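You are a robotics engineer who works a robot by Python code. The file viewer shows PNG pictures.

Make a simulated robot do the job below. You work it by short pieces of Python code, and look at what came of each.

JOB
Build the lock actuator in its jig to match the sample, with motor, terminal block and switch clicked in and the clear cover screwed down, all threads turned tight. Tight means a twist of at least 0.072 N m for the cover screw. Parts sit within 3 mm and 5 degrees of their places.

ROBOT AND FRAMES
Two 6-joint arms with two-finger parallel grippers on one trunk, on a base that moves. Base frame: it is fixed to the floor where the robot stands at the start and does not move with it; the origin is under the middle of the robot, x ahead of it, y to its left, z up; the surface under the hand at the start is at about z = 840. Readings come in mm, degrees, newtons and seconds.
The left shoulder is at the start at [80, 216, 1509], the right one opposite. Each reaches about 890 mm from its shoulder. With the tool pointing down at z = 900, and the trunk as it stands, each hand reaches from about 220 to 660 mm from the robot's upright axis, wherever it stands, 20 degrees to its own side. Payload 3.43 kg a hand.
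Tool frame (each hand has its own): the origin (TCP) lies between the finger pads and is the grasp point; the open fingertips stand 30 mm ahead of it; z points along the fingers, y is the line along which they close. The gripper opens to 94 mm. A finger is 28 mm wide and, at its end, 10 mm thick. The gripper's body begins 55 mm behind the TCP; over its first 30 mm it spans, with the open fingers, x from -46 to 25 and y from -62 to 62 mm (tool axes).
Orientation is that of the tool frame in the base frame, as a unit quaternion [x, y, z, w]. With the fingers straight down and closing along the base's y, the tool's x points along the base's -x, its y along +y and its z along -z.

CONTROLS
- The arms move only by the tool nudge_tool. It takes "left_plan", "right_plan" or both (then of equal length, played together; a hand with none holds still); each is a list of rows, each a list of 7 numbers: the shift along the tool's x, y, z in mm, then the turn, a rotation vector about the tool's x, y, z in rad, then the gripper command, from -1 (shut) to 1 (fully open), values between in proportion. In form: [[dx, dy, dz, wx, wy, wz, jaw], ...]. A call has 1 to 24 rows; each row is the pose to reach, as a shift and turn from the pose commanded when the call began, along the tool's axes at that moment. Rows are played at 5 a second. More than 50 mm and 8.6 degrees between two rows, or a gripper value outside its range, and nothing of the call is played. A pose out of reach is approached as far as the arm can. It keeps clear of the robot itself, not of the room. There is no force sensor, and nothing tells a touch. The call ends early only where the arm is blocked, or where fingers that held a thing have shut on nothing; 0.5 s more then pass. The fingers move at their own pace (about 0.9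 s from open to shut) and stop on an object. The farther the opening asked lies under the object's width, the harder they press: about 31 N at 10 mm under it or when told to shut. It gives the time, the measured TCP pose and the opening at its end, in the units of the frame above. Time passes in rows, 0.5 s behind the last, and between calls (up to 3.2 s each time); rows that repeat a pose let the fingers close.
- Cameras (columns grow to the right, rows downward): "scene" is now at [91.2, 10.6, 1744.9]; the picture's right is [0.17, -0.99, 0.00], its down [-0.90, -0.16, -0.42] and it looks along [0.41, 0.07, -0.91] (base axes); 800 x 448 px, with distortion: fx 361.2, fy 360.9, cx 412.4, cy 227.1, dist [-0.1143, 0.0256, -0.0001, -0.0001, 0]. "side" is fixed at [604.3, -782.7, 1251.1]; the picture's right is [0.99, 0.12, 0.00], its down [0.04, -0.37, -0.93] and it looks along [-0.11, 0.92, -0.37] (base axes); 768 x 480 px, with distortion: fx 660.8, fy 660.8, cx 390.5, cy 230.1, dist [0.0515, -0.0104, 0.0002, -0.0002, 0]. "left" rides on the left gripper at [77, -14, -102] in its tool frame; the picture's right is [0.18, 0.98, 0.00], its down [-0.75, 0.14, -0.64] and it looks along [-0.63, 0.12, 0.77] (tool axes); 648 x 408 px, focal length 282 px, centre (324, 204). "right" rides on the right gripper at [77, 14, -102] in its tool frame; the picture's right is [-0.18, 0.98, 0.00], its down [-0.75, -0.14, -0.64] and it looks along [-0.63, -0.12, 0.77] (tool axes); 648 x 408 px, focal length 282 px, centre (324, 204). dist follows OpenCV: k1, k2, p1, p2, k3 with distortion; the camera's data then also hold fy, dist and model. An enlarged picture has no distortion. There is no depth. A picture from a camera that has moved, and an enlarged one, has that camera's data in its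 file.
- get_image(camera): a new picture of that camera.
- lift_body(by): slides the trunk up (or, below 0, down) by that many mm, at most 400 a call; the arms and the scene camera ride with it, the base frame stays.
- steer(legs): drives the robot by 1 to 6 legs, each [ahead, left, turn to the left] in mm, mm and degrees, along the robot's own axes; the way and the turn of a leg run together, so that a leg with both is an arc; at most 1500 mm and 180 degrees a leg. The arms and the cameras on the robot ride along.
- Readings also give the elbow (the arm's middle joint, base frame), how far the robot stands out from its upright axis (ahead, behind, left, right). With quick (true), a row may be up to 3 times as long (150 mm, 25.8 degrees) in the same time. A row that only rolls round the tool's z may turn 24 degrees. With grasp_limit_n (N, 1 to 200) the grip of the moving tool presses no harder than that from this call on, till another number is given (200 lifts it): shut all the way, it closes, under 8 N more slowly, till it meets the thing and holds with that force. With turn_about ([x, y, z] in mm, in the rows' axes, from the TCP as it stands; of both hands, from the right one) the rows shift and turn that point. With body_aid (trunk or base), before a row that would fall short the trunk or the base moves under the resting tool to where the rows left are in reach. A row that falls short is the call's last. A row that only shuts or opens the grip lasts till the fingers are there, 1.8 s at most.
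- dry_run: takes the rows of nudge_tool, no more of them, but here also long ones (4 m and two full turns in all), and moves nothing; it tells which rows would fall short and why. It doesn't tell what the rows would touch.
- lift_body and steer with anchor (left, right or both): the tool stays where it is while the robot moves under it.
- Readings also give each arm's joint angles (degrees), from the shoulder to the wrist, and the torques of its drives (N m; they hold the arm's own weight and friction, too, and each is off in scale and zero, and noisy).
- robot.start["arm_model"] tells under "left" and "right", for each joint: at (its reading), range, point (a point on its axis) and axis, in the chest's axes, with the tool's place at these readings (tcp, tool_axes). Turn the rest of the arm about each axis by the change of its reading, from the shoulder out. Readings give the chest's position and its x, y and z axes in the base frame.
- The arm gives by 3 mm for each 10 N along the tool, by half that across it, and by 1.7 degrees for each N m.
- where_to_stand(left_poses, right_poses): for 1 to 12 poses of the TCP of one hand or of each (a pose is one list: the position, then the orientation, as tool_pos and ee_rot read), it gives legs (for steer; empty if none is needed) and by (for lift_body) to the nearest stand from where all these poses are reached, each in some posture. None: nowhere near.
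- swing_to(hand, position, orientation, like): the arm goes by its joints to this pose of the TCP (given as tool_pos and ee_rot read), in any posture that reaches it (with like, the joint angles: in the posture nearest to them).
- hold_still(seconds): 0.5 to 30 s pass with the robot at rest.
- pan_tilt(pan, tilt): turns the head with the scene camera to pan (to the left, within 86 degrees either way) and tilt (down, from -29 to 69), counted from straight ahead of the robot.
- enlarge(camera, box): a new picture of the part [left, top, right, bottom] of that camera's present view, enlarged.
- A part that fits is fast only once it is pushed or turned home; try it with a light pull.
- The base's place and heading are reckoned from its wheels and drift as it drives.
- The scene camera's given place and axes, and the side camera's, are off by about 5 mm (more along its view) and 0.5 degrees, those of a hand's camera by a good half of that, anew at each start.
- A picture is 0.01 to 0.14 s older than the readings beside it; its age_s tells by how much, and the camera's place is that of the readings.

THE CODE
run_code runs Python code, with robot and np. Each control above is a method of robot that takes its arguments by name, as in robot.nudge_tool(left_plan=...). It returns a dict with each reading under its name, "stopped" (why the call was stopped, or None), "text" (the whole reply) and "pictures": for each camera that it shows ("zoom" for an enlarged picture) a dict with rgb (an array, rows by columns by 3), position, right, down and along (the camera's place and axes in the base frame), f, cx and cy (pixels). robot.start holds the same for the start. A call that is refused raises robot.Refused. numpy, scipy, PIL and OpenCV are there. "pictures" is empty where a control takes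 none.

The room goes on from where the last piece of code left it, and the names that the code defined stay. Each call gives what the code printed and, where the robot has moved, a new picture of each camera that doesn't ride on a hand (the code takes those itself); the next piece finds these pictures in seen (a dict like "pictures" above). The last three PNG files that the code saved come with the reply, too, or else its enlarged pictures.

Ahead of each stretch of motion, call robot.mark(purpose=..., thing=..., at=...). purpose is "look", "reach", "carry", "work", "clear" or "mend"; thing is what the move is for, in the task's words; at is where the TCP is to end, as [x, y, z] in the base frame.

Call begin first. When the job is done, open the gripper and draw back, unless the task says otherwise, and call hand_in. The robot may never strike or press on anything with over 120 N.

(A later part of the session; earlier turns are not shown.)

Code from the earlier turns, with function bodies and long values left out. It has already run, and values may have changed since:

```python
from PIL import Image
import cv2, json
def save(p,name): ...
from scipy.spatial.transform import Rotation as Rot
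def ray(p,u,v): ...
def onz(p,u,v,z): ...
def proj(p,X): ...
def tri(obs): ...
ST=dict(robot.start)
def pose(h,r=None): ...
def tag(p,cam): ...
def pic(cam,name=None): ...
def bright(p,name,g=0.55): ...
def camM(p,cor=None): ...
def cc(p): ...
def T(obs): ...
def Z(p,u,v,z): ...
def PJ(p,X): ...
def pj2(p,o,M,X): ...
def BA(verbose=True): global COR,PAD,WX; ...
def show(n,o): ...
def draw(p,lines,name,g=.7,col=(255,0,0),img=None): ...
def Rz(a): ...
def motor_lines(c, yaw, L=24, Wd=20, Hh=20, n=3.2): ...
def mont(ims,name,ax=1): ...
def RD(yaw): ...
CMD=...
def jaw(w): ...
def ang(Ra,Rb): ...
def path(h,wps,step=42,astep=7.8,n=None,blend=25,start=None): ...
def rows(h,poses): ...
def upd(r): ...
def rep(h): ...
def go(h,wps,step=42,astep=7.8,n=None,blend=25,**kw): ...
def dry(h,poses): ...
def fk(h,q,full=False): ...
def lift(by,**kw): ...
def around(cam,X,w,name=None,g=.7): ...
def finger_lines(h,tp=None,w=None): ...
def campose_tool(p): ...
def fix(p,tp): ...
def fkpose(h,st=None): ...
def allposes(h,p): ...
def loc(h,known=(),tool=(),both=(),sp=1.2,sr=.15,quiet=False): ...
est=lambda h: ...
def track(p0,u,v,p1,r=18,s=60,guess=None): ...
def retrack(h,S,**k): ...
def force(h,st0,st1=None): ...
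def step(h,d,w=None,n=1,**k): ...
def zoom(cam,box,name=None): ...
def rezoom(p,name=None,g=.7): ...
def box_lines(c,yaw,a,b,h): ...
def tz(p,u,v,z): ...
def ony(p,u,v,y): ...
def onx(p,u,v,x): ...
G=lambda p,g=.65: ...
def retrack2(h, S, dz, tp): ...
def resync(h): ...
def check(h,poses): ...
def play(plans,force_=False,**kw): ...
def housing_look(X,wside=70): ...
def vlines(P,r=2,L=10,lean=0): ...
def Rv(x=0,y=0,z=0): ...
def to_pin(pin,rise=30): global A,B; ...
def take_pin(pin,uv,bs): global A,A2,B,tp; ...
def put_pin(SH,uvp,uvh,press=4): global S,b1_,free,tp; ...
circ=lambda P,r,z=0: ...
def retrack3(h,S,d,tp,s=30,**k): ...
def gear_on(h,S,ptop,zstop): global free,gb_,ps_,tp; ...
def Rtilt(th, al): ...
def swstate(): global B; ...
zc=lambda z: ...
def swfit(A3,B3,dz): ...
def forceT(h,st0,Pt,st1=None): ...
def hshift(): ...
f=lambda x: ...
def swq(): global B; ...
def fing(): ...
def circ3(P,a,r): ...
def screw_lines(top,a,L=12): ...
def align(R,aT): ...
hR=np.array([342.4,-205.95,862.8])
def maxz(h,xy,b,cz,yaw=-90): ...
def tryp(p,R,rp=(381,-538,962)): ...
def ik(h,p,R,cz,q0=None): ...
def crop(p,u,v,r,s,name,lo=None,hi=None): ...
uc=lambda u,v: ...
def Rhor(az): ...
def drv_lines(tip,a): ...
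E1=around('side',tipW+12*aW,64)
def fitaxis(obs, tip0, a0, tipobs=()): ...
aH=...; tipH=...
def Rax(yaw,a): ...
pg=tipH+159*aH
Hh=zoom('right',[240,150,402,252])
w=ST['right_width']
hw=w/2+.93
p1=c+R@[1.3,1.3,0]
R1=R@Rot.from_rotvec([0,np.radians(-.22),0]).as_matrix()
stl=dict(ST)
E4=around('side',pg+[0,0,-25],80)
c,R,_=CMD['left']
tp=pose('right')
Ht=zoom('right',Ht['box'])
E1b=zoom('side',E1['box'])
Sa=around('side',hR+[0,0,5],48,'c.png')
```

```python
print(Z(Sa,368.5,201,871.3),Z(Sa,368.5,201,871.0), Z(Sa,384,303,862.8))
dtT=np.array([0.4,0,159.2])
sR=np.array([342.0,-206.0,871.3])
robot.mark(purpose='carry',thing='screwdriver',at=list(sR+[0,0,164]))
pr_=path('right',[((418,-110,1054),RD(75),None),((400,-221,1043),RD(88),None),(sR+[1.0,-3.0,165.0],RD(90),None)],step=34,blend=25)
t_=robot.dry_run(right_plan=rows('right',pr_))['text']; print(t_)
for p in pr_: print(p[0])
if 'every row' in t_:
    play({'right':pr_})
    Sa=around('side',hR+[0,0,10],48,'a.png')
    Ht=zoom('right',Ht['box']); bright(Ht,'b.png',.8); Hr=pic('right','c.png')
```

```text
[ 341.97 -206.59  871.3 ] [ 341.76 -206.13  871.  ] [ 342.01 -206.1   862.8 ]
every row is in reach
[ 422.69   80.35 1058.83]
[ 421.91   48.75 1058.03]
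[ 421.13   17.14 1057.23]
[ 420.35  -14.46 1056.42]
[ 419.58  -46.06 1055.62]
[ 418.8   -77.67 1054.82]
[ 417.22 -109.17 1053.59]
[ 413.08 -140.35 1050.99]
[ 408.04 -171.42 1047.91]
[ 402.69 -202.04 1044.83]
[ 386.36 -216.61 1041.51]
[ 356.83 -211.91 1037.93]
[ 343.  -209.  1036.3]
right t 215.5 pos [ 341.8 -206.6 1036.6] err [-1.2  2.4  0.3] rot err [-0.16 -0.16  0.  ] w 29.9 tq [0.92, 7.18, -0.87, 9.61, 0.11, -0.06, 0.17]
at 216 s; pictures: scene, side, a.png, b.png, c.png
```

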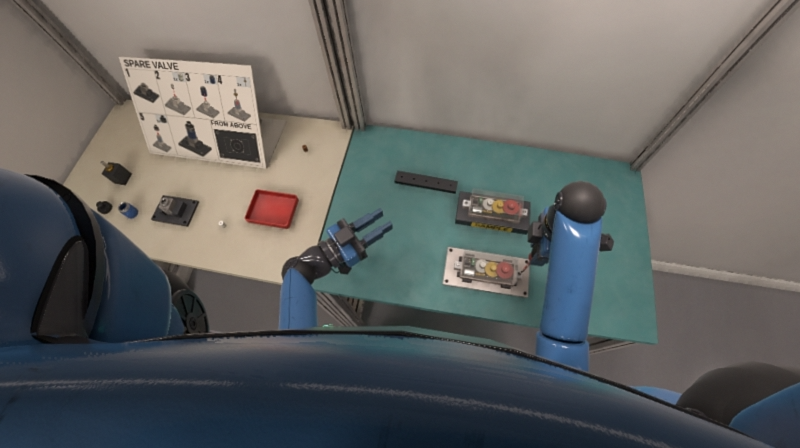

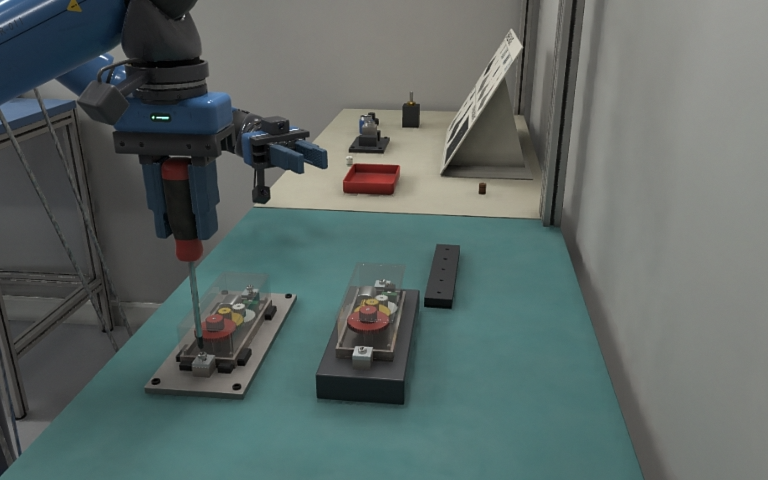

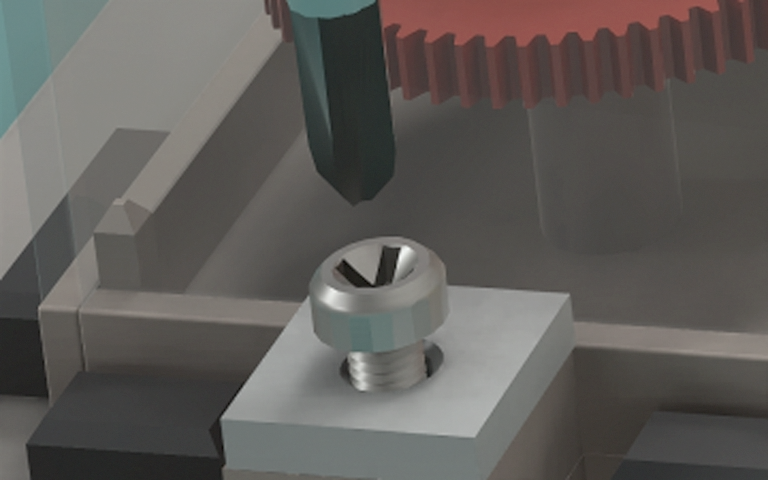

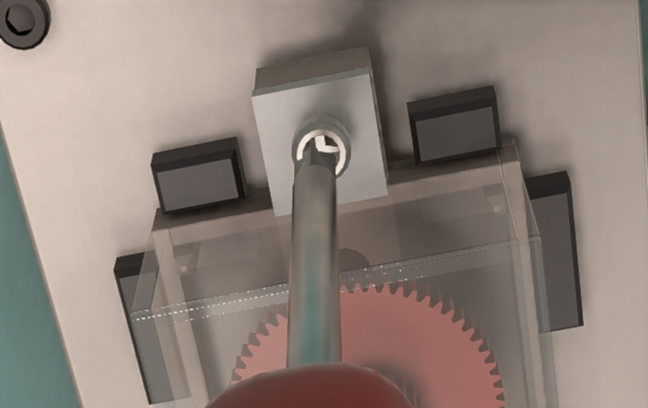

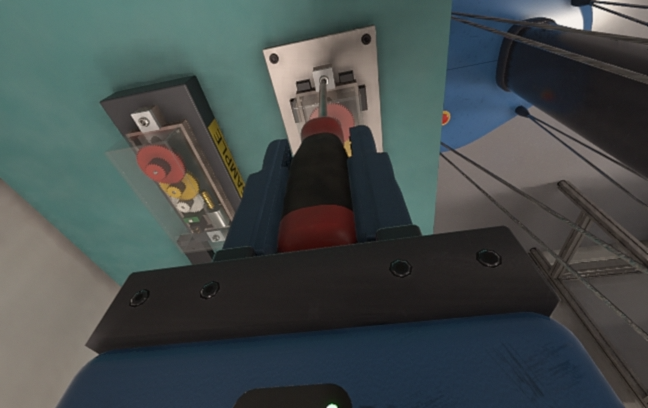

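```python
sRm=Z(Sa,377,262,871.15); print(sRm)
tp=loc('right',known=[(Ht,321.5,153.5,sRm)],tool=[(Sa,357,203,dtT)])
tipW=tp[0]+tp[1]@dtT; print(tipW,tipW-sRm)
print(PJ(fix(Ht,tp),tipW))
for u,v in [(393,246),(337,264)]:
    X=Z(Sa,u,v,871.15)-sRm; print(np.degrees(np.arctan2(X[1],X[0])),np.linalg.norm(X))
C1=around('scene',sRm+[0,0,5],67); _=draw(C1,[[tipW],[sRm]],'a.png')
```

```text
[ 341.82 -206.23  871.15]
loc [ 341.86 -207.73 1036.69] vs cmd [-1.14  1.27  0.39] vs read [ 0.06 -1.13  0.09] rot [-0.2  -0.18 -0.01] res mm [-0.24  0.13  0.31 -0.07] []
[ 342.35 -208.68  877.49] [ 0.52 -2.45  6.34]
[313.28 151.24]
81.30272053053794 2.1221939476648317
-167.3171724316267 2.6932201045812056
at 216 s; pictures: a.png
```

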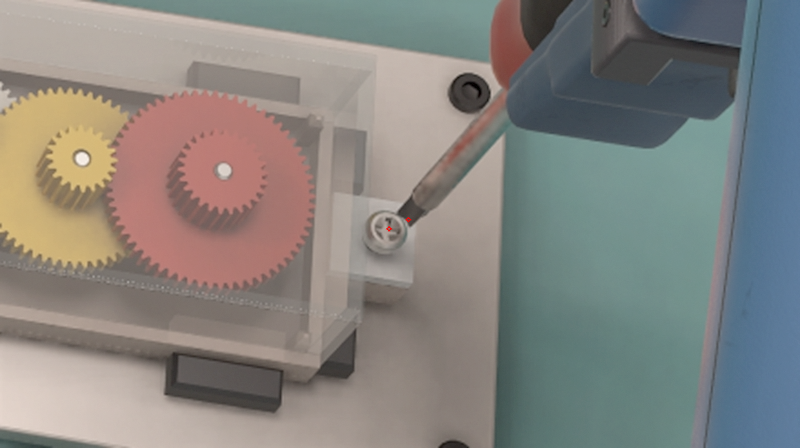

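```python
C1=around('scene',sRm+[0,0,5],34); bright(C1,'a.png',.9); print(PJ(C1,sRm),PJ(C1,tipW))
crop(Ht,320,155,50,8,'b.png');
```

```text
[391.65 231.63] [414.33 220.8 ]
at 216 s; pictures: a.png, b.png
```

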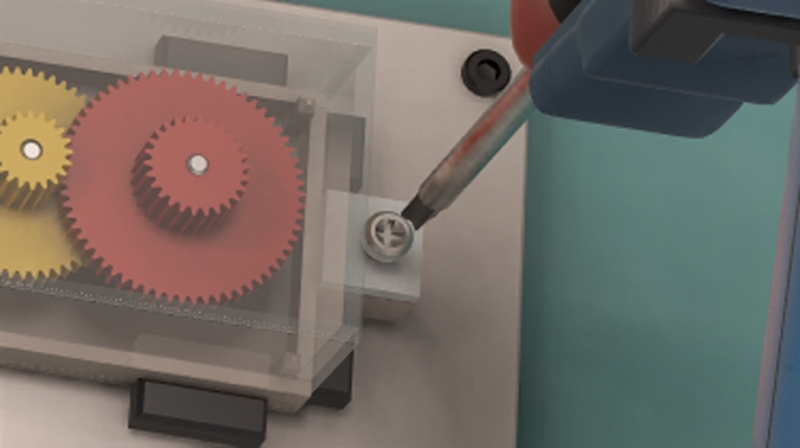

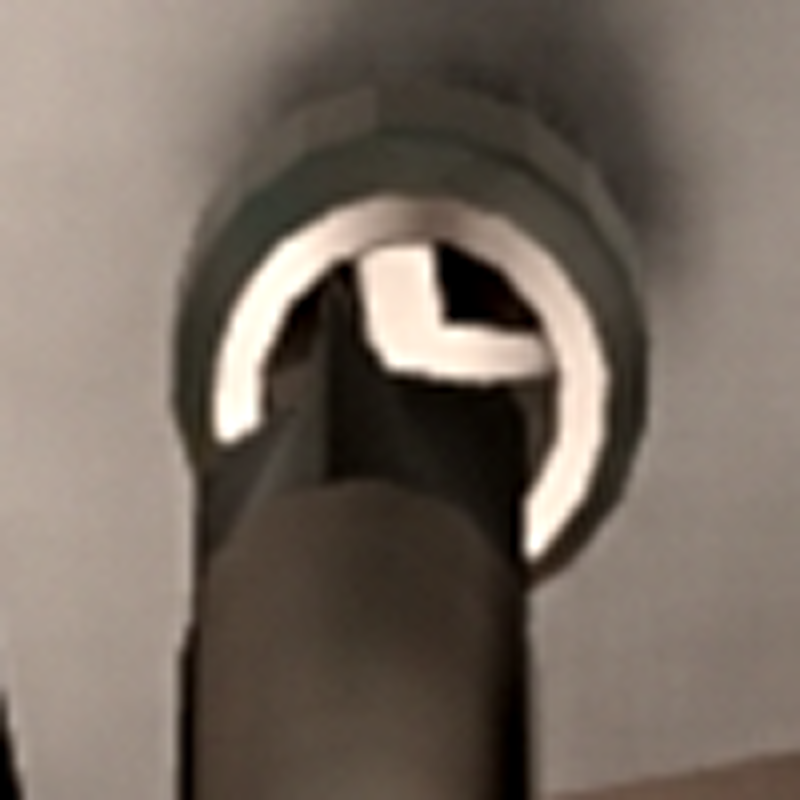

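```python
dtT=np.array([0,0,159.3])
robot.mark(purpose='work',thing='cover screw',at=list(sRm+[0,0,152]))
st0=dict(ST); c,R,_=CMD['right']
play({'right':[[c+[-0.4,2.0,-3.5],R,0],[c+[-0.4,2.0,-6.6],R,0]]})
print(force('right',st0))
def look(X,n=None):
    global Sa,Ht,C1
    Sa=around('side',X+[0,0,2],40); Ht=zoom('right',Ht['box']); C1=around('scene',X,60)
    u,v=PJ(Sa,X); a=cv2.resize((255*(Sa['rgb'][int(v)-200:int(v)+200,int(u)-200:int(u)+200]/255.)**.7).astype(np.uint8),(480,480))
    b=crop(Ht,314,150,60,4,None); u,v=PJ(C1,X); c_=crop(C1,u,v,48,5,None)
    im=np.hstack([a,b,c_])
    if n: Image.fromarray(im).save(n)
    return im
look(sRm,'a.png');
```

```text
right t 216.5 pos [ 341.8 -203.4 1030.5] err [-0.8  3.6  0.8] rot err [-0.16 -0.16  0.  ] w 29.9 tq [1.95, 7.14, -0.53, 9.46, 0.13, -0.08, 0.02]
[-0.05 -0.41 -0.34]
at 217 s; pictures: scene, side, a.png
```

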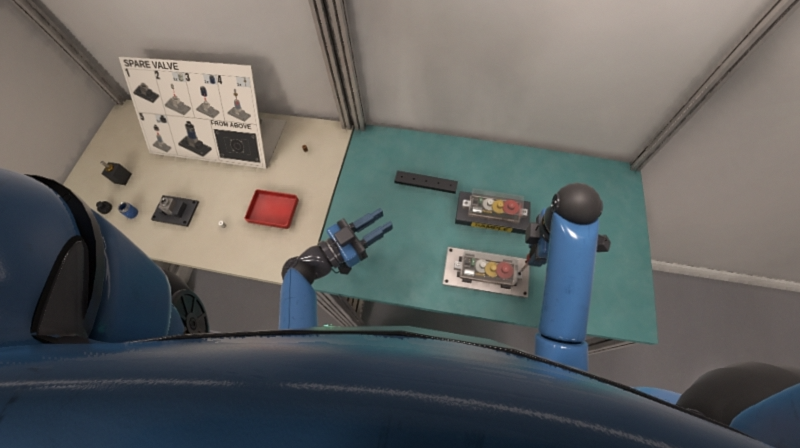

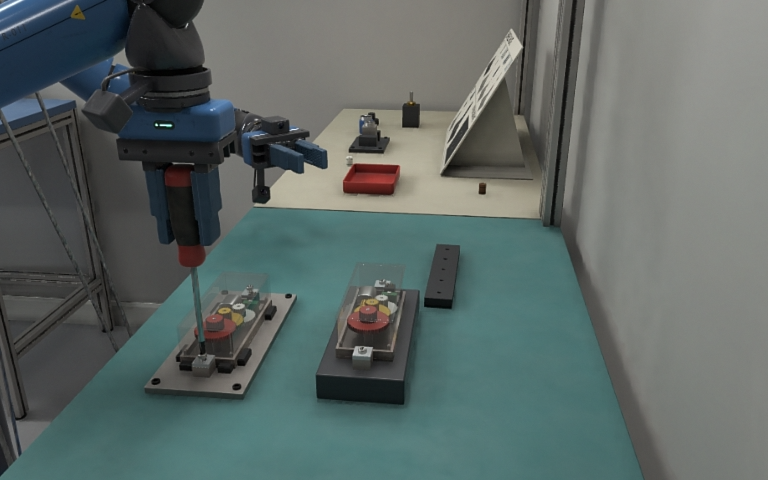

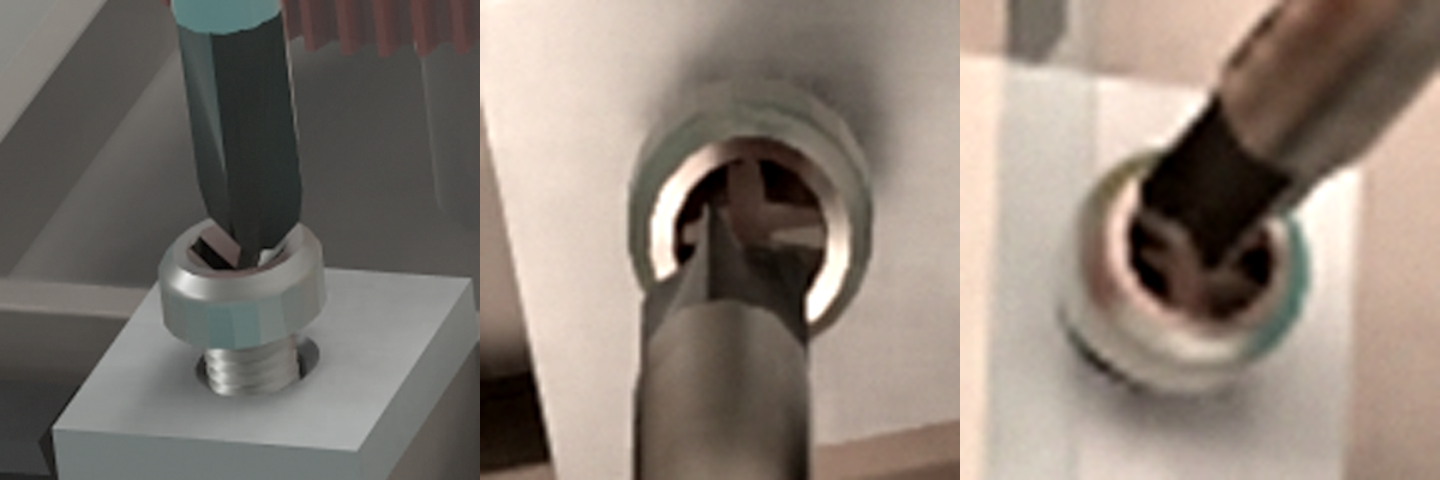

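```python
c,R,_=CMD['right']
play({'right':[[c+[-0.45,-0.2,-1.5],R,0],[c+[-0.45,-0.2,-4.8],R,0]]})
print(force('right',st0))
look(sRm,'a.png');
```

```text
right t 217.2 pos [ 342.9 -204.2 1026.5] err [0.75 3.   1.6 ] rot err [-0.24 -0.08  0.  ] w 29.9 tq [0.39, 5.06, -0.72, 7.36, 0.14, 0.27, 0.19]
[ 1.51  0.4  -8.19]
at 217 s; pictures: scene, side, a.png
```

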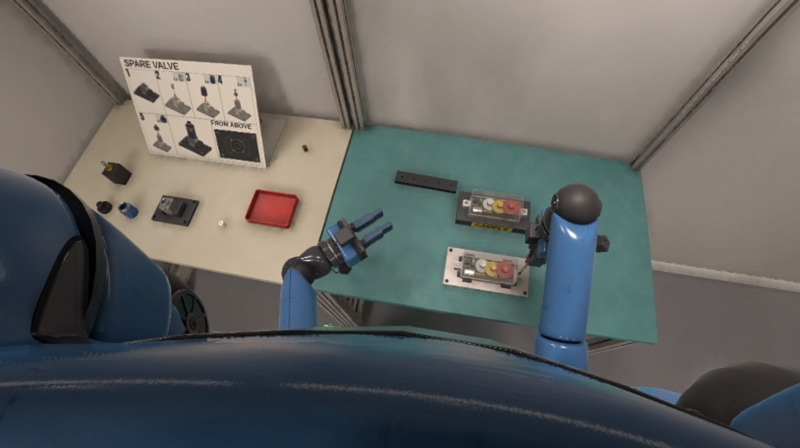

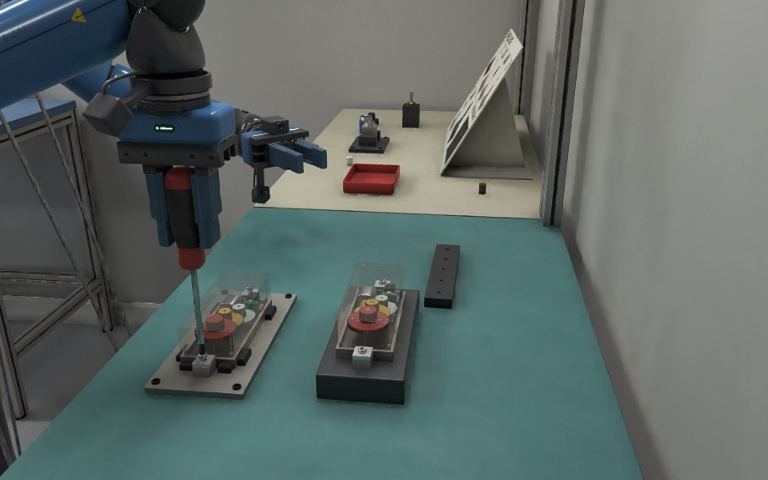

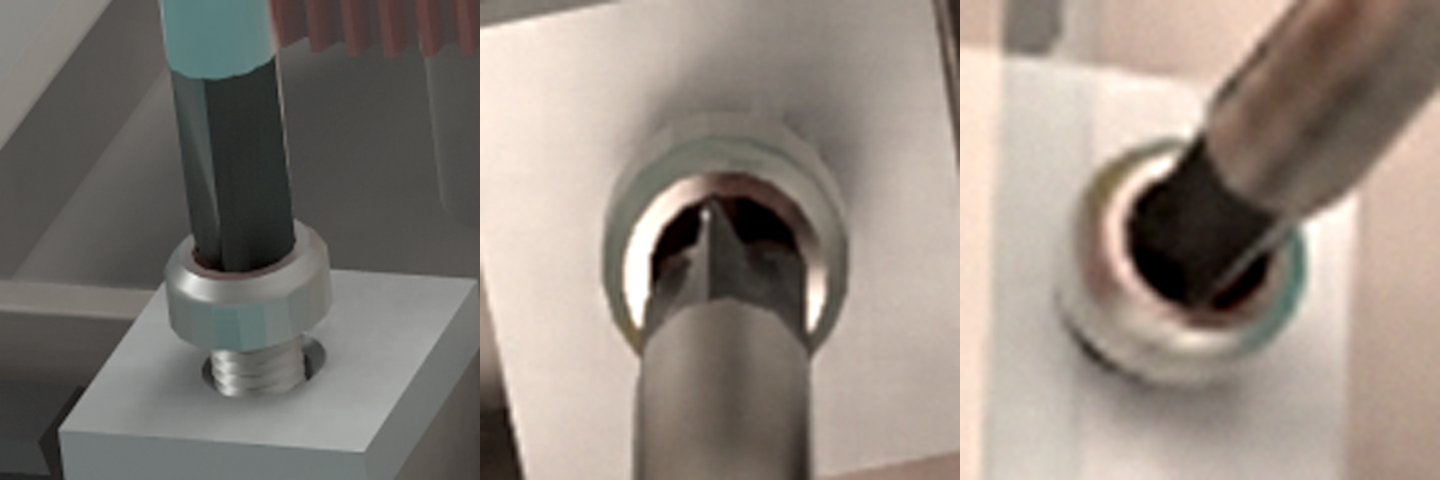

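```python
YAW=90.
def turn(y1,stp=23.5,dz=0,**k):
    global YAW
    c=CMD['right'][0].copy(); n=int(np.ceil(abs(y1-YAW)/stp))
    ps=[[c+[0,0,dz*(i+1)/n],RD(YAW+(y1-YAW)*(i+1)/n),0] for i in range(n)]
    r=play({'right':ps},**k); YAW=y1; return r
c=CMD['right'][0]
print(robot.dry_run(right_plan=rows('right',[[c,RD(y),0] for y in np.linspace(67,-168,11)]))['text'])
print(np.round(rows('right',[[c,RD(y),0] for y in np.linspace(67,-168,11)]),2))
turn(0,stp=15)
print(force('right',st0),ST['right_joint angles'])
look(sRm,'a.png');
```

```text
right hand would fall short: row 8, 9, 10, 11 (row 8: joint 6 at its end (1 is at the shoulder); short by 2.0 mm and 87.0 degrees; another posture of the arm reaches the last pose; with body_aid the robot looks for a place from which the rows are in reach)
[[ 0.    0.    0.    0.    0.    0.4  -1.  ]
 [ 0.    0.    0.    0.    0.    0.81 -1.  ]
 [ 0.    0.    0.    0.    0.    1.22 -1.  ]
 [ 0.    0.    0.    0.    0.    1.63 -1.  ]
 [ 0.    0.    0.    0.    0.    2.04 -1.  ]
 [ 0.    0.    0.    0.    0.    2.45 -1.  ]
 [ 0.    0.    0.    0.    0.    2.86 -1.  ]
 [ 0.    0.    0.   -0.   -0.   -3.01 -1.  ]
 [ 0.    0.    0.   -0.   -0.   -2.6  -1.  ]
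 [ 0.    0.    0.   -0.   -0.   -2.19 -1.  ]
 [ 0.    0.    0.   -0.   -0.   -1.78 -1.  ]]
right t 218.8 pos [ 343.3 -204.6 1026.4] err [1.15 2.6  1.5 ] rot err [-0.34  0.11  0.23] w 29.8 tq [1.64, 6.42, -0.98, 7.87, 0.27, 0.12, 0.14]
[ 1.    0.38 -5.4 ] [-2.1, -3.3, 0.0, 115.9, -0.4, -112.8, 1.8]
at 219 s; pictures: scene, side, a.png
```

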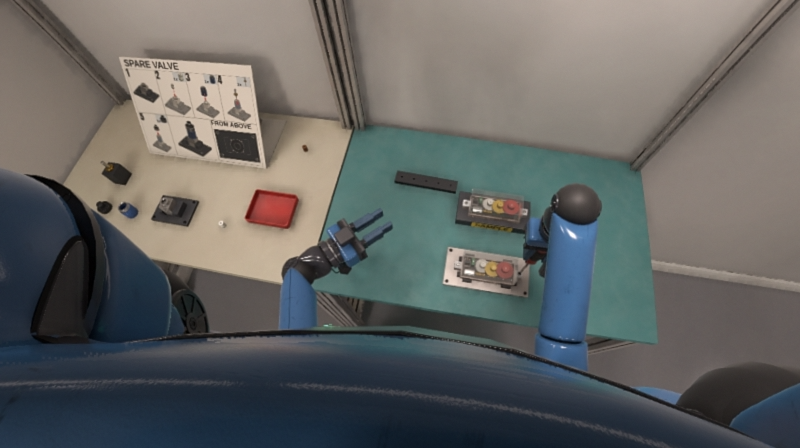

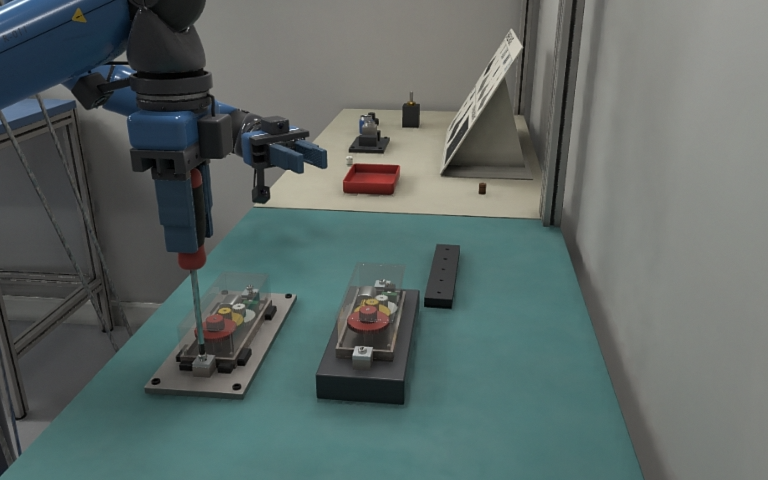

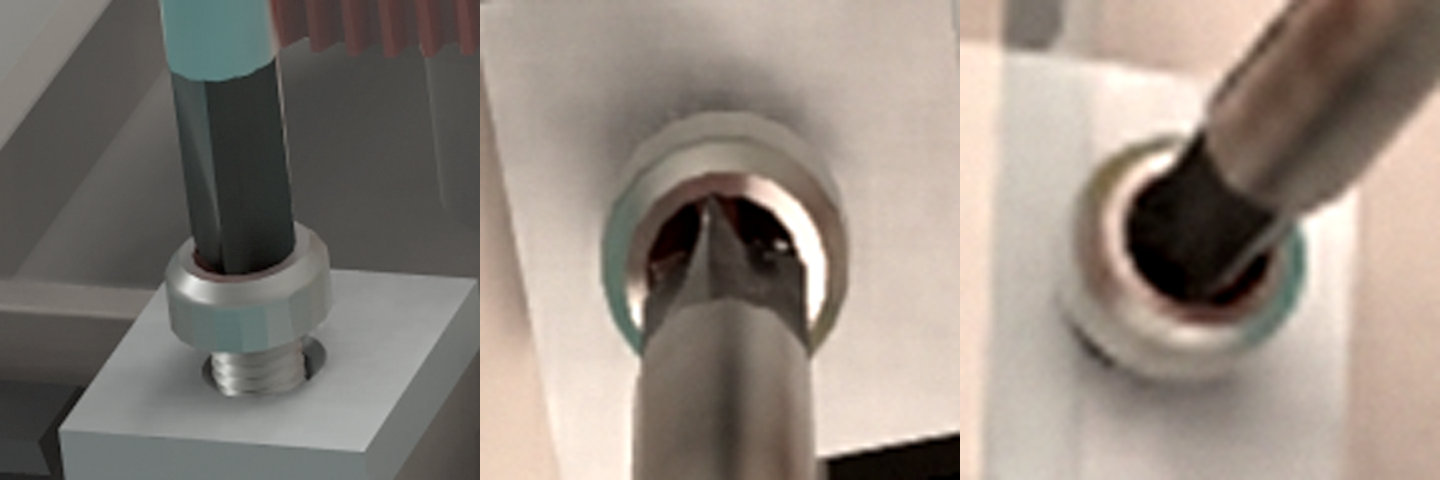

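```python
def rows(h,poses):
    p0,R0_,_=CMD[h]; out=[]; prev=np.zeros(3)
    for p,R,w in poses:
        v=Rot.from_matrix(R0_.T@R).as_rotvec(); n=np.linalg.norm(v)
        if n>1e-9:
            v2=v*(1-2*np.pi/n)
            if np.linalg.norm(v2-prev)<np.linalg.norm(v-prev): v=v2
        prev=v; out.append([float(np.round(x,6)) for x in np.r_[R0_.T@(p-p0),v,jaw(w)]])
    return out
c=CMD['right'][0]
print(robot.dry_run(right_plan=rows('right',[[c,RD(y),0] for y in np.linspace(-21,-168,8)]))['text'])
SaP=Sa
turn(-168)
print(force('right',st0),ST['right_joint angles'])
look(sRm,'a.png');
u,v=PJ(Sa,sRm); print(u,v)
bright(Sa,'b.png',.7)
```

```text
every row is in reach
right t 220.8 pos [ 341.8 -202.7 1026.2] err [-0.35  4.5   1.3 ] rot err [-0.72  0.27 -0.18] w 29.8 tq [1.14, 6.98, -1.34, 8.32, 0.7, 0.55, 0.07]
[ 2.89  2.59 -5.29] [-2.4, -3.4, 0.0, 115.9, -0.7, -112.7, 170.4]
386.00000000000045 265.20000000000005
at 221 s; pictures: scene, side, a.png, b.png
```

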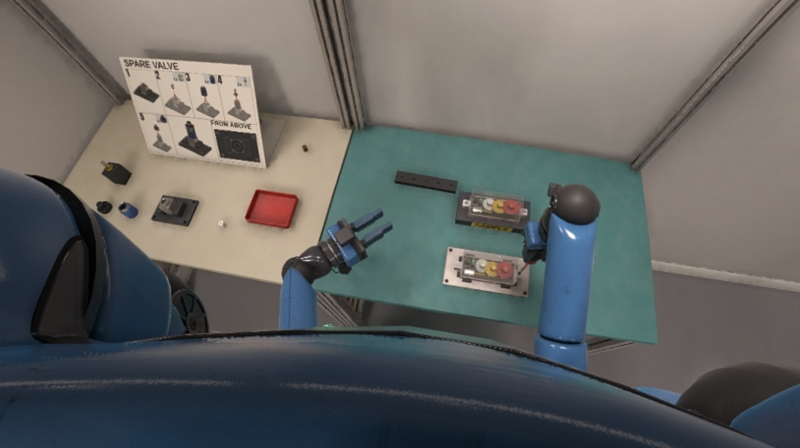

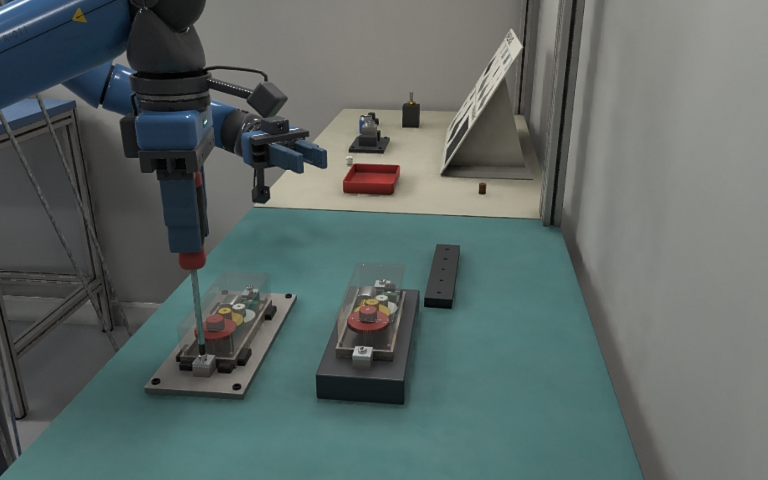

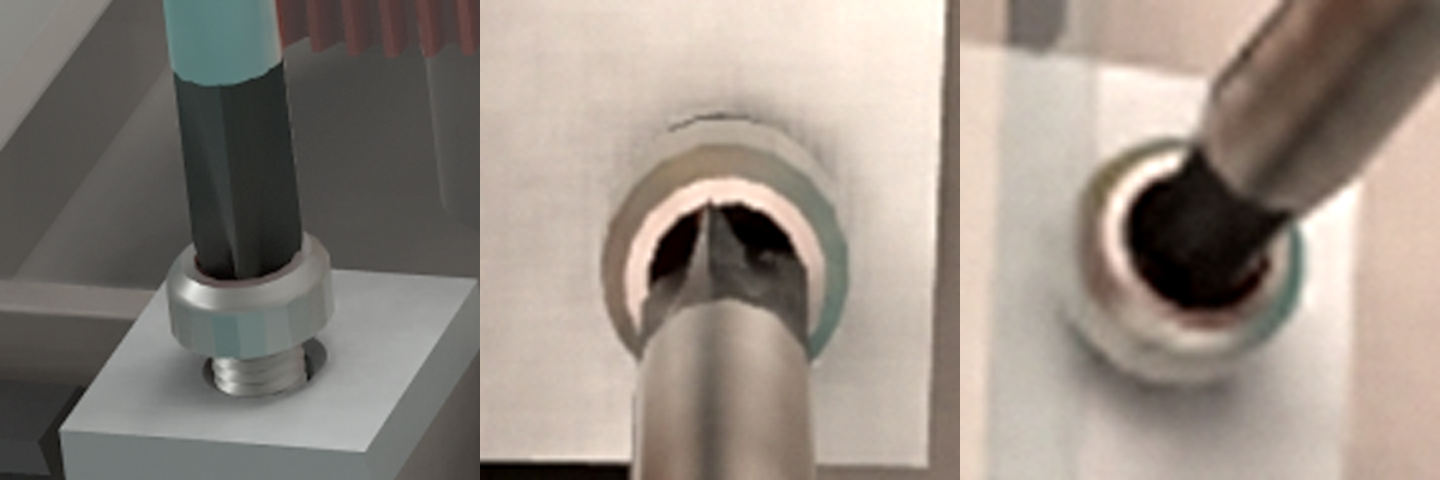

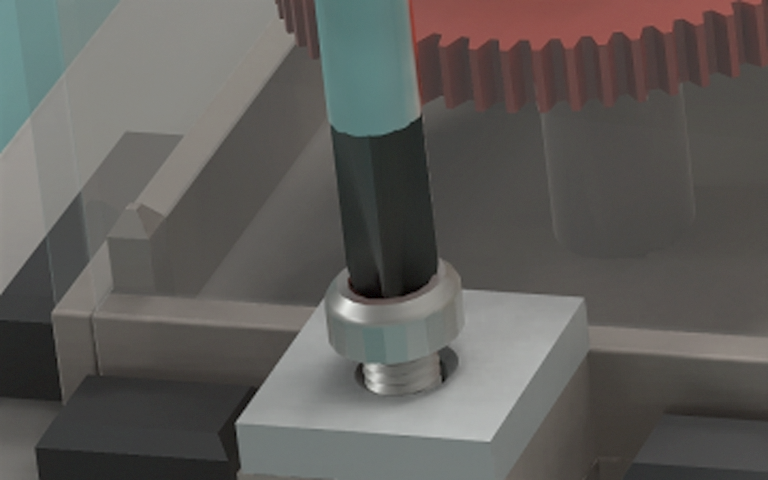

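```python
eng=CMD['right'][0].copy()
def back(y1=102,up=6.0,**k):
    global YAW
    c=CMD['right'][0]+[0,0,up]; n=int(np.ceil(abs(y1-YAW)/23.5))
    ps=[[c,RD(YAW),0],[c,RD(YAW+3),0]]+[[c,RD(YAW+3+(y1-YAW-3)*(i+1)/n),0] for i in range(n)]
    r=play({'right':ps},**k); YAW=y1; return r
step('right',[0,0,6.0]); print(force('right',st0),ST['right_joint angles'])
i1=look(sRm)
turn(102); print(force('right',st0),ST['right_joint angles'])
i2=look(sRm)
Image.fromarray(np.vstack([i1,i2])).save('a.png')
```

```text
right t 221.4 pos [ 342.8 -202.9 1031.1] err [0.65 4.3  0.2 ] rot err [ 0.02 -0.23 -0.07] w 29.8 tq [1.39, 6.91, -0.84, 9.71, 0.2, 0.07, 0.1]
[ 0.51  0.2  -0.39] [-2.0, -3.5, 0.0, 116.9, 0.0, -113.1, 170.2]
right t 224.3 pos [ 342.8 -205.  1030.3] err [ 0.65  2.2  -0.6 ] rot err [ 0.02 -0.16 -0.07] w 29.8 tq [1.2, 6.48, -1.66, 10.19, 0.09, 0.17, 0.19]
[ 0.79 -0.2   0.11] [-1.9, -3.3, 0.0, 116.6, 0.0, -113.1, -99.9]
at 224 s; pictures: scene, side, a.png
```

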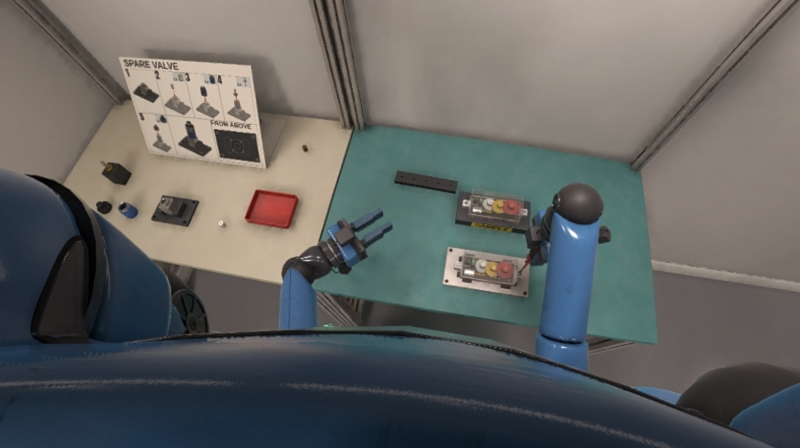

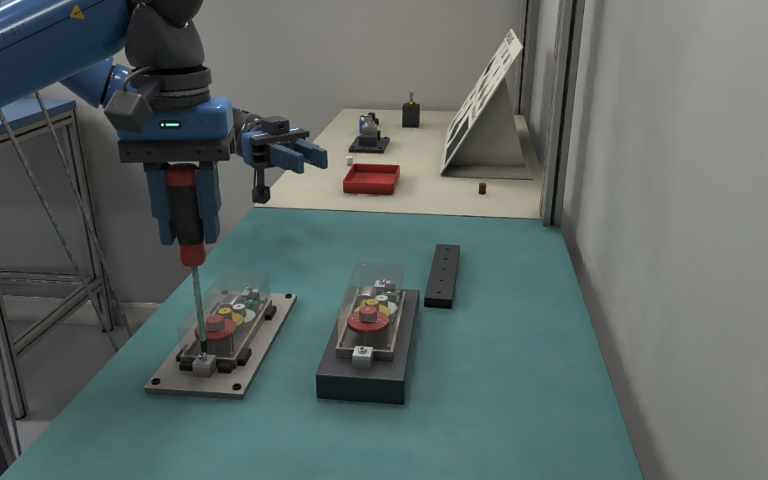

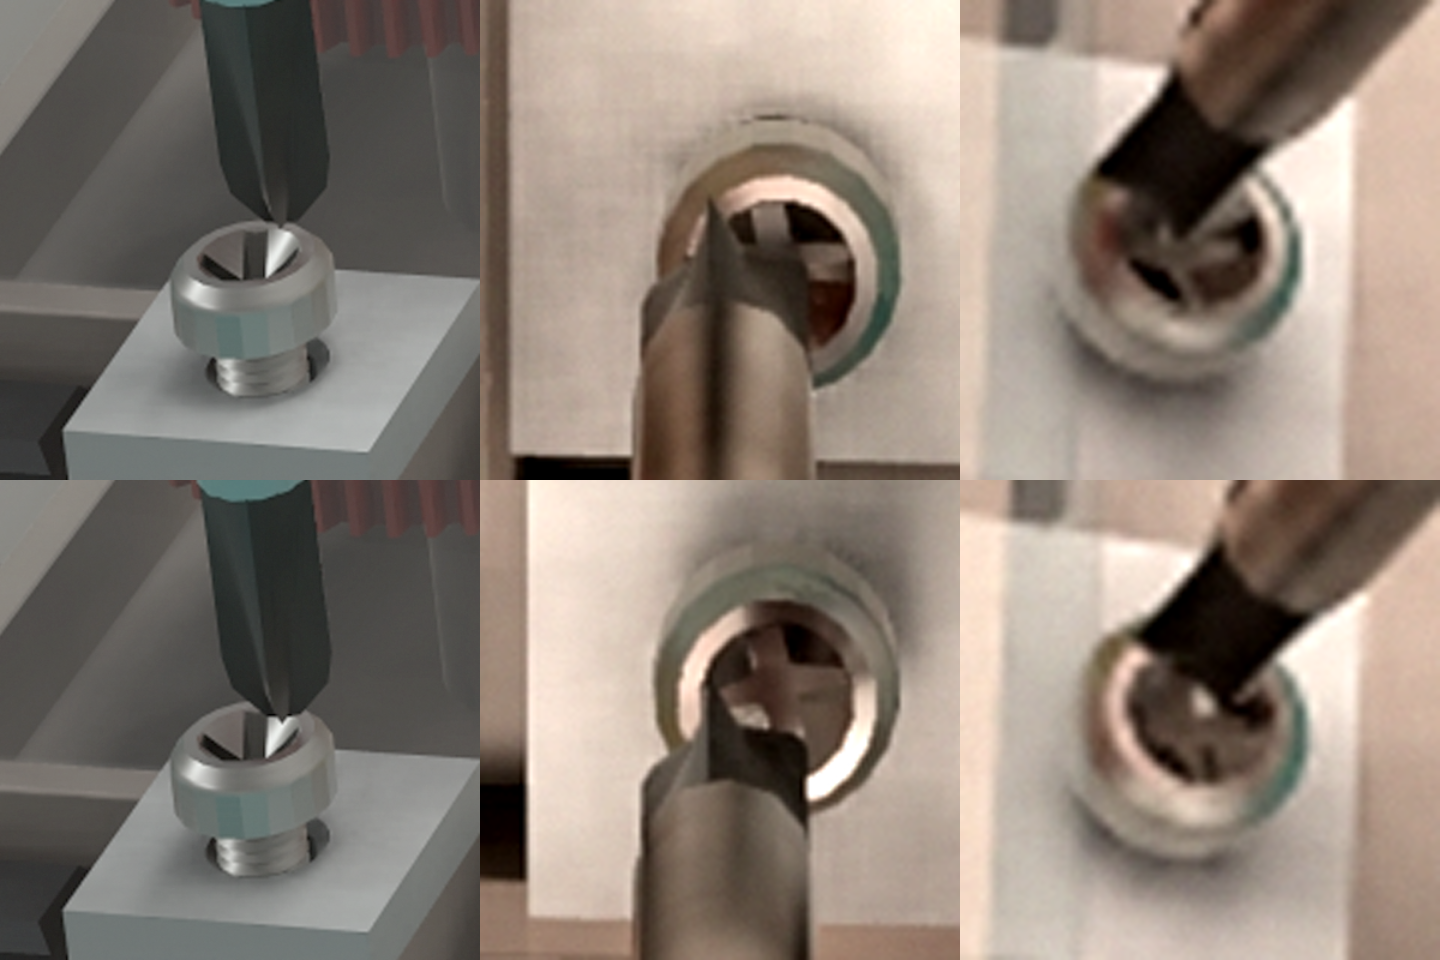

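```python
I3=(np.zeros(3),np.eye(3))
def toolpt(u,v,zt): return Z(fix(Ht,I3),u,v,zt)
ref=toolpt(254+245.5/4,90+273/4,156.3); print(ref)
def ringoff(cu,cv,zt,yaw):
    d=toolpt(254+cu/4,90+cv/4,zt)-ref; d[2]=0; return RD(yaw)@d
print('screw - tip at -168',ringoff(299,276,160.5,-168)); print('at 102',ringoff(297,223,160.5,102)); print('first',ringoff(270,238,158.8,90))
```

```text
[  0.23   0.28 156.3 ]
screw - tip at -168 [-1.32 -2.01  0.  ]
at 102 [-1.89 -0.55  0.  ]
first [-0.97 -0.3   0.  ]
at 224 s; pictures: none, as the robot has not moved
```

```python
def engage(dxy=(0,0),down=6.7):
    c,R,_=CMD['right']; d=np.array([dxy[0],dxy[1],0.])
    return play({'right':[[c+d-[0,0,1.5],R,0],[c+d-[0,0,down],R,0]]})
engage((-1.0,-0.7),6.9); print(force('right',st0))
i1=look(sRm,'a.png')
```

```text
right t 225.1 pos [ 340.9 -204.  1026.6] err [-0.25  3.9   2.6 ] rot err [-0.38 -0.28 -0.23] w 29.8 tq [0.48, 4.84, -0.97, 7.29, 0.43, 0.22, 0.12]
[ 1.26  1.63 -8.39]
at 225 s; pictures: scene, side, a.png
```

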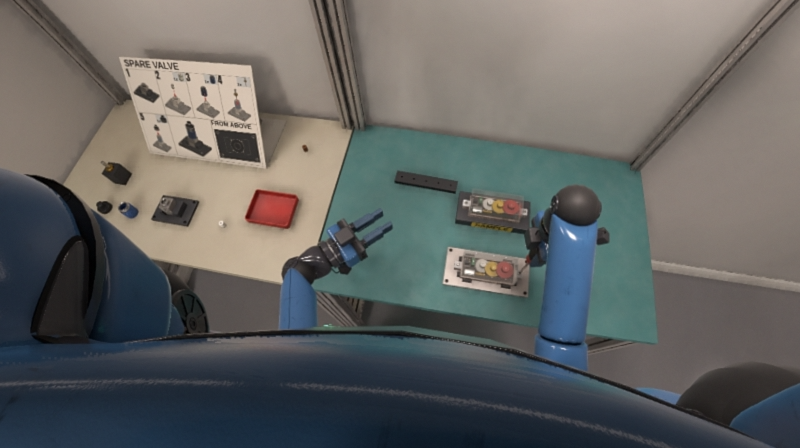

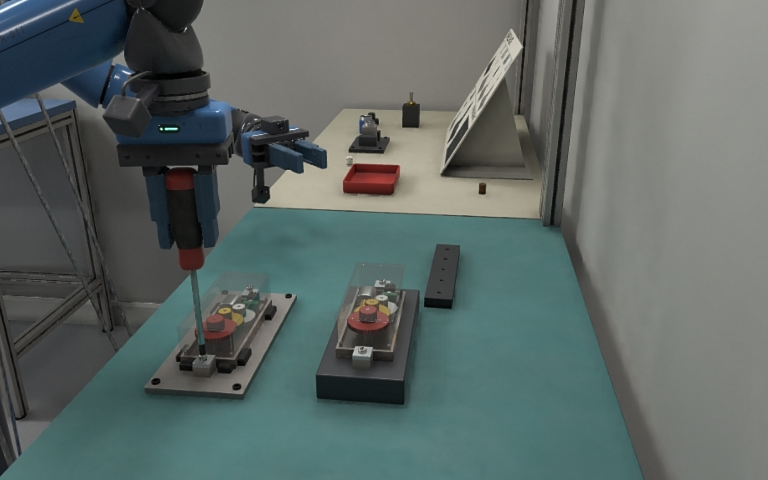

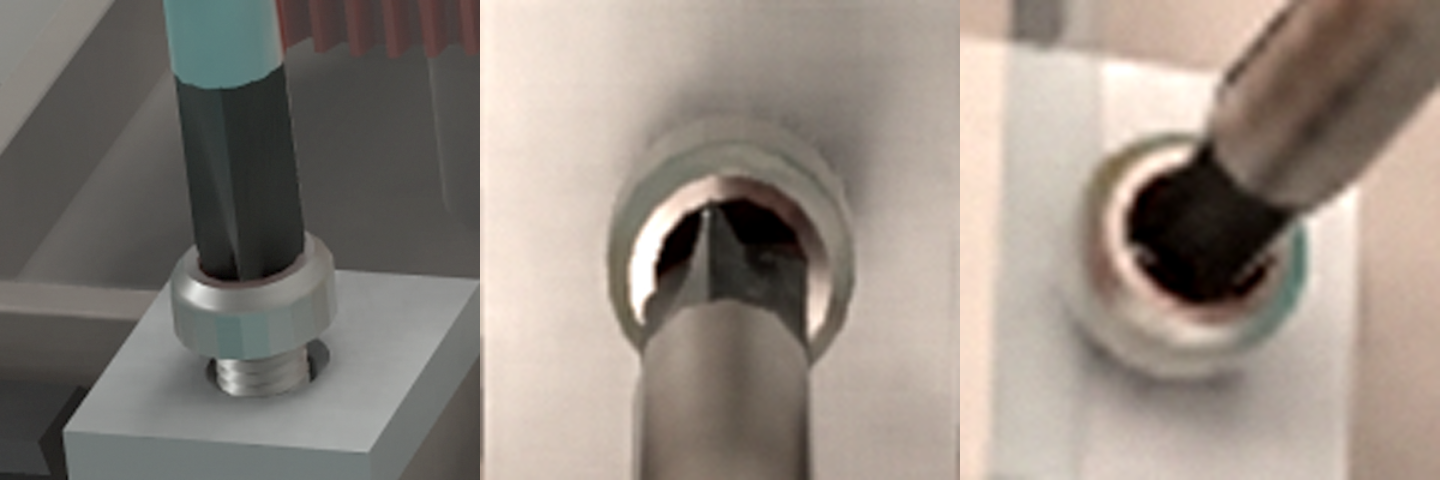

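```python
turn(-168); print(force('right',st0),ST['right_joint angles'])
i1=look(sRm)
def back(y1=102,up=6.0,dxy=(0,0),**k):
    global YAW
    c=CMD['right'][0]+[dxy[0],dxy[1],up]; n=int(np.ceil(abs(y1-YAW-8)/23.9))
    ps=[[c,RD(YAW),0],[c,RD(YAW+8),0]]+[[c,RD(YAW+8+(y1-YAW-8)*(i+1)/n),0] for i in range(n)]
    r=play({'right':ps},**k); YAW=y1; return r
back(dxy=(-0.4,-0.6),up=6.3); print(force('right',st0),ST['right_joint angles'])
i2=look(sRm)
Image.fromarray(np.vstack([i1,i2])).save('a.png')
```

```text
right t 227.9 pos [ 341.1 -204.5 1026.7] err [-0.05  3.4   2.7 ] rot err [-0.34 -0.04 -0.18] w 29.8 tq [0.98, 5.22, -1.34, 7.18, 0.16, -0.01, 0.17]
[ 0.34  0.17 -7.6 ] [-2.0, -3.6, 0.0, 116.0, -0.3, -112.4, 170.1]
right t 231.0 pos [ 341.8 -205.1 1030. ] err [ 1.05  3.4  -0.3 ] rot err [-0.41  0.04 -0.23] w 29.8 tq [1.03, 6.35, -0.99, 10.12, 0.08, -0.08, 0.17]
[-0.35 -0.2   0.64] [-2.0, -3.6, 0.0, 116.8, -0.4, -113.1, -100.0]
at 231 s; pictures: scene, side, a.png
```

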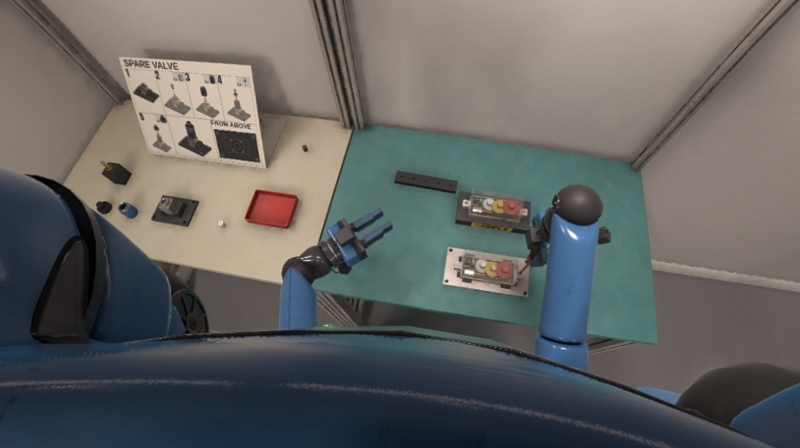

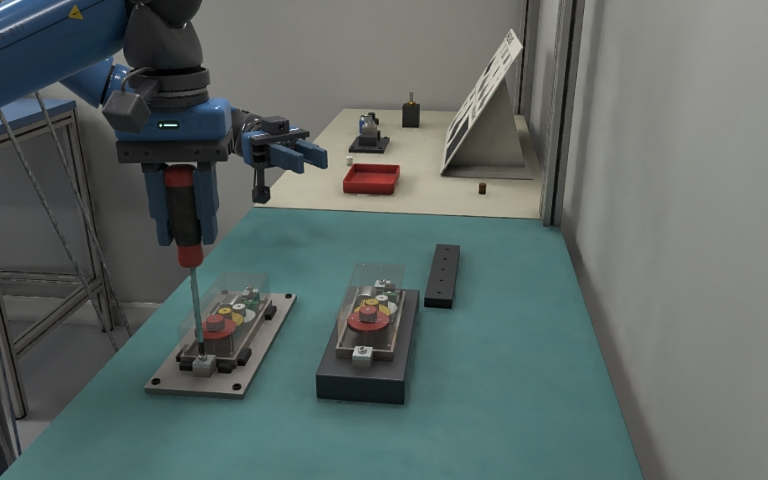

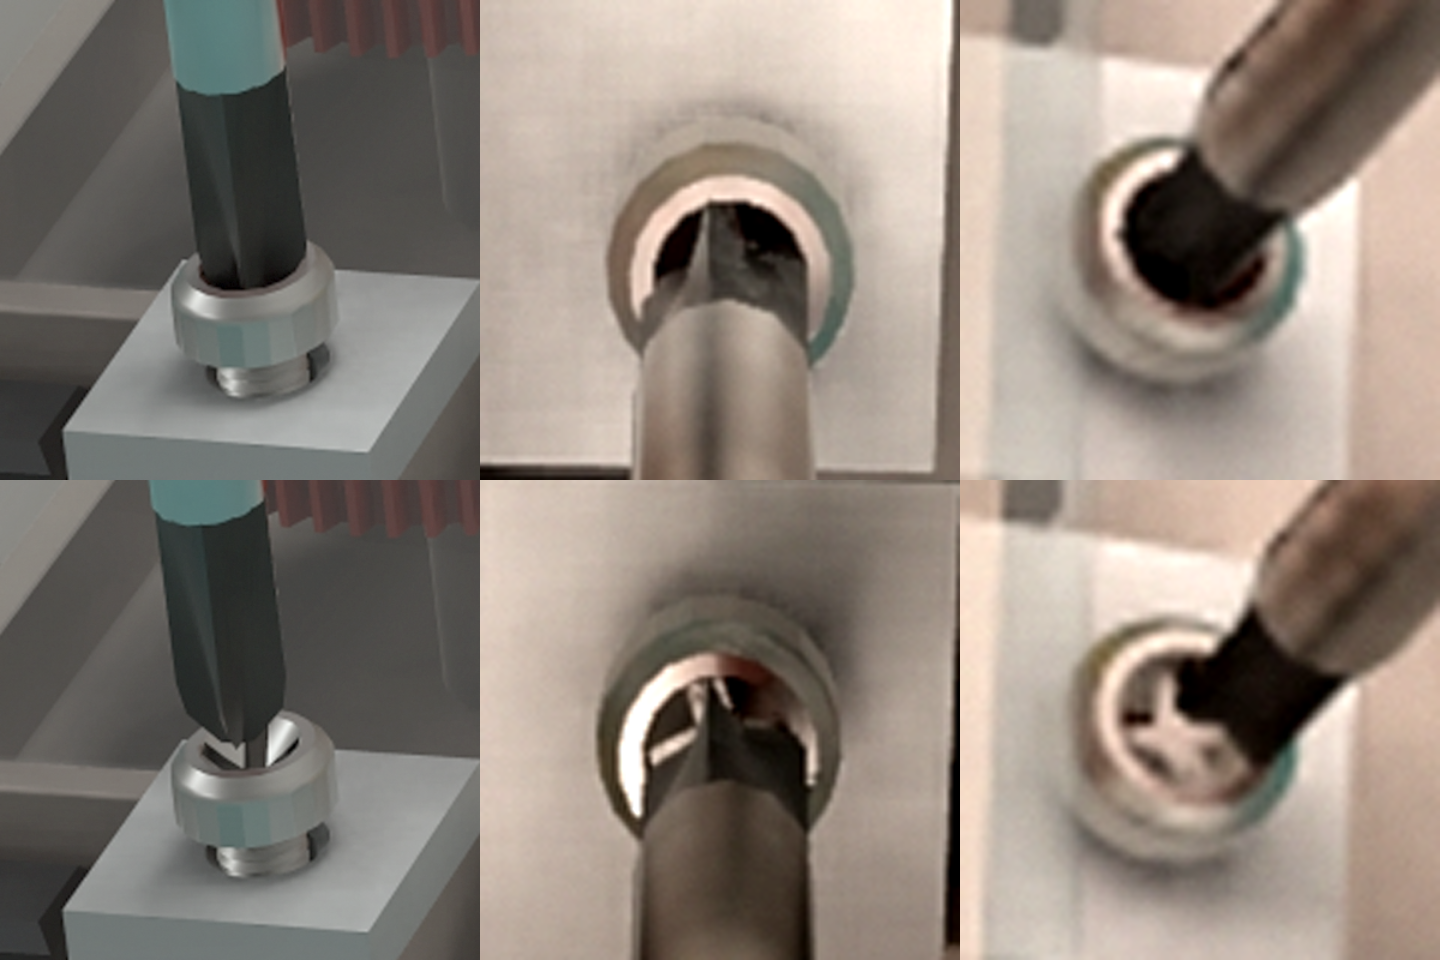

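```python
def stroke(dxy=(0,0),down=6.9,y1=-168,**k):
    global YAW
    c,R,_=CMD['right']; d=np.array([dxy[0],dxy[1],0.]); c1=c+d-[0,0,down]
    n=int(np.ceil(abs(y1-YAW+6)/23.9))
    ps=[[c+d-[0,0,2.0],R,0],[c1,R,0],[c1,RD(YAW-7.2),0]]+[[c1,RD(YAW-7.2+(y1-YAW+7.2)*(i+1)/n),0] for i in range(int(np.ceil(abs(y1-YAW+7.2)/23.95)))] if False else None
    n=int(np.ceil(abs(y1-YAW+7.2)/23.95))
    ps=[[c+d-[0,0,2.0],R,0],[c1,R,0],[c1,RD(YAW-7.2),0]]+[[c1,RD(YAW-7.2+(y1-YAW+7.2)*(i+1)/n),0] for i in range(n)]
    r=play({'right':ps},**k); YAW=y1; print(force('right',st0),ST['right_joint angles']); return r
print(ringoff(238,270,160.3,102))
stroke((0.1,0.5),6.7); i1=look(sRm)
back(up=6.3); i2=look(sRm)
Image.fromarray(np.vstack([i1,i2])).save('a.png')
```

```text
[0.25 1.1  0.  ]
right t 234.3 pos [ 341.5 -205.  1025.9] err [0.65 3.   2.3 ] rot err [-0.33 -0.15 -0.41] w 29.8 tq [0.79, 6.37, -0.76, 7.8, 0.03, 0.08, 0.1]
[ 0.88 -0.29 -5.49] [-2.0, -3.8, 0.0, 116.2, -0.3, -112.2, 170.4]
right t 237.2 pos [ 341.8 -204.2 1030.5] err [0.95 3.8  0.6 ] rot err [0.06 0.25 0.02] w 29.8 tq [0.78, 7.11, -1.0, 10.33, 0.08, 0.11, 0.14]
at 237 s; pictures: scene, side, a.png
```

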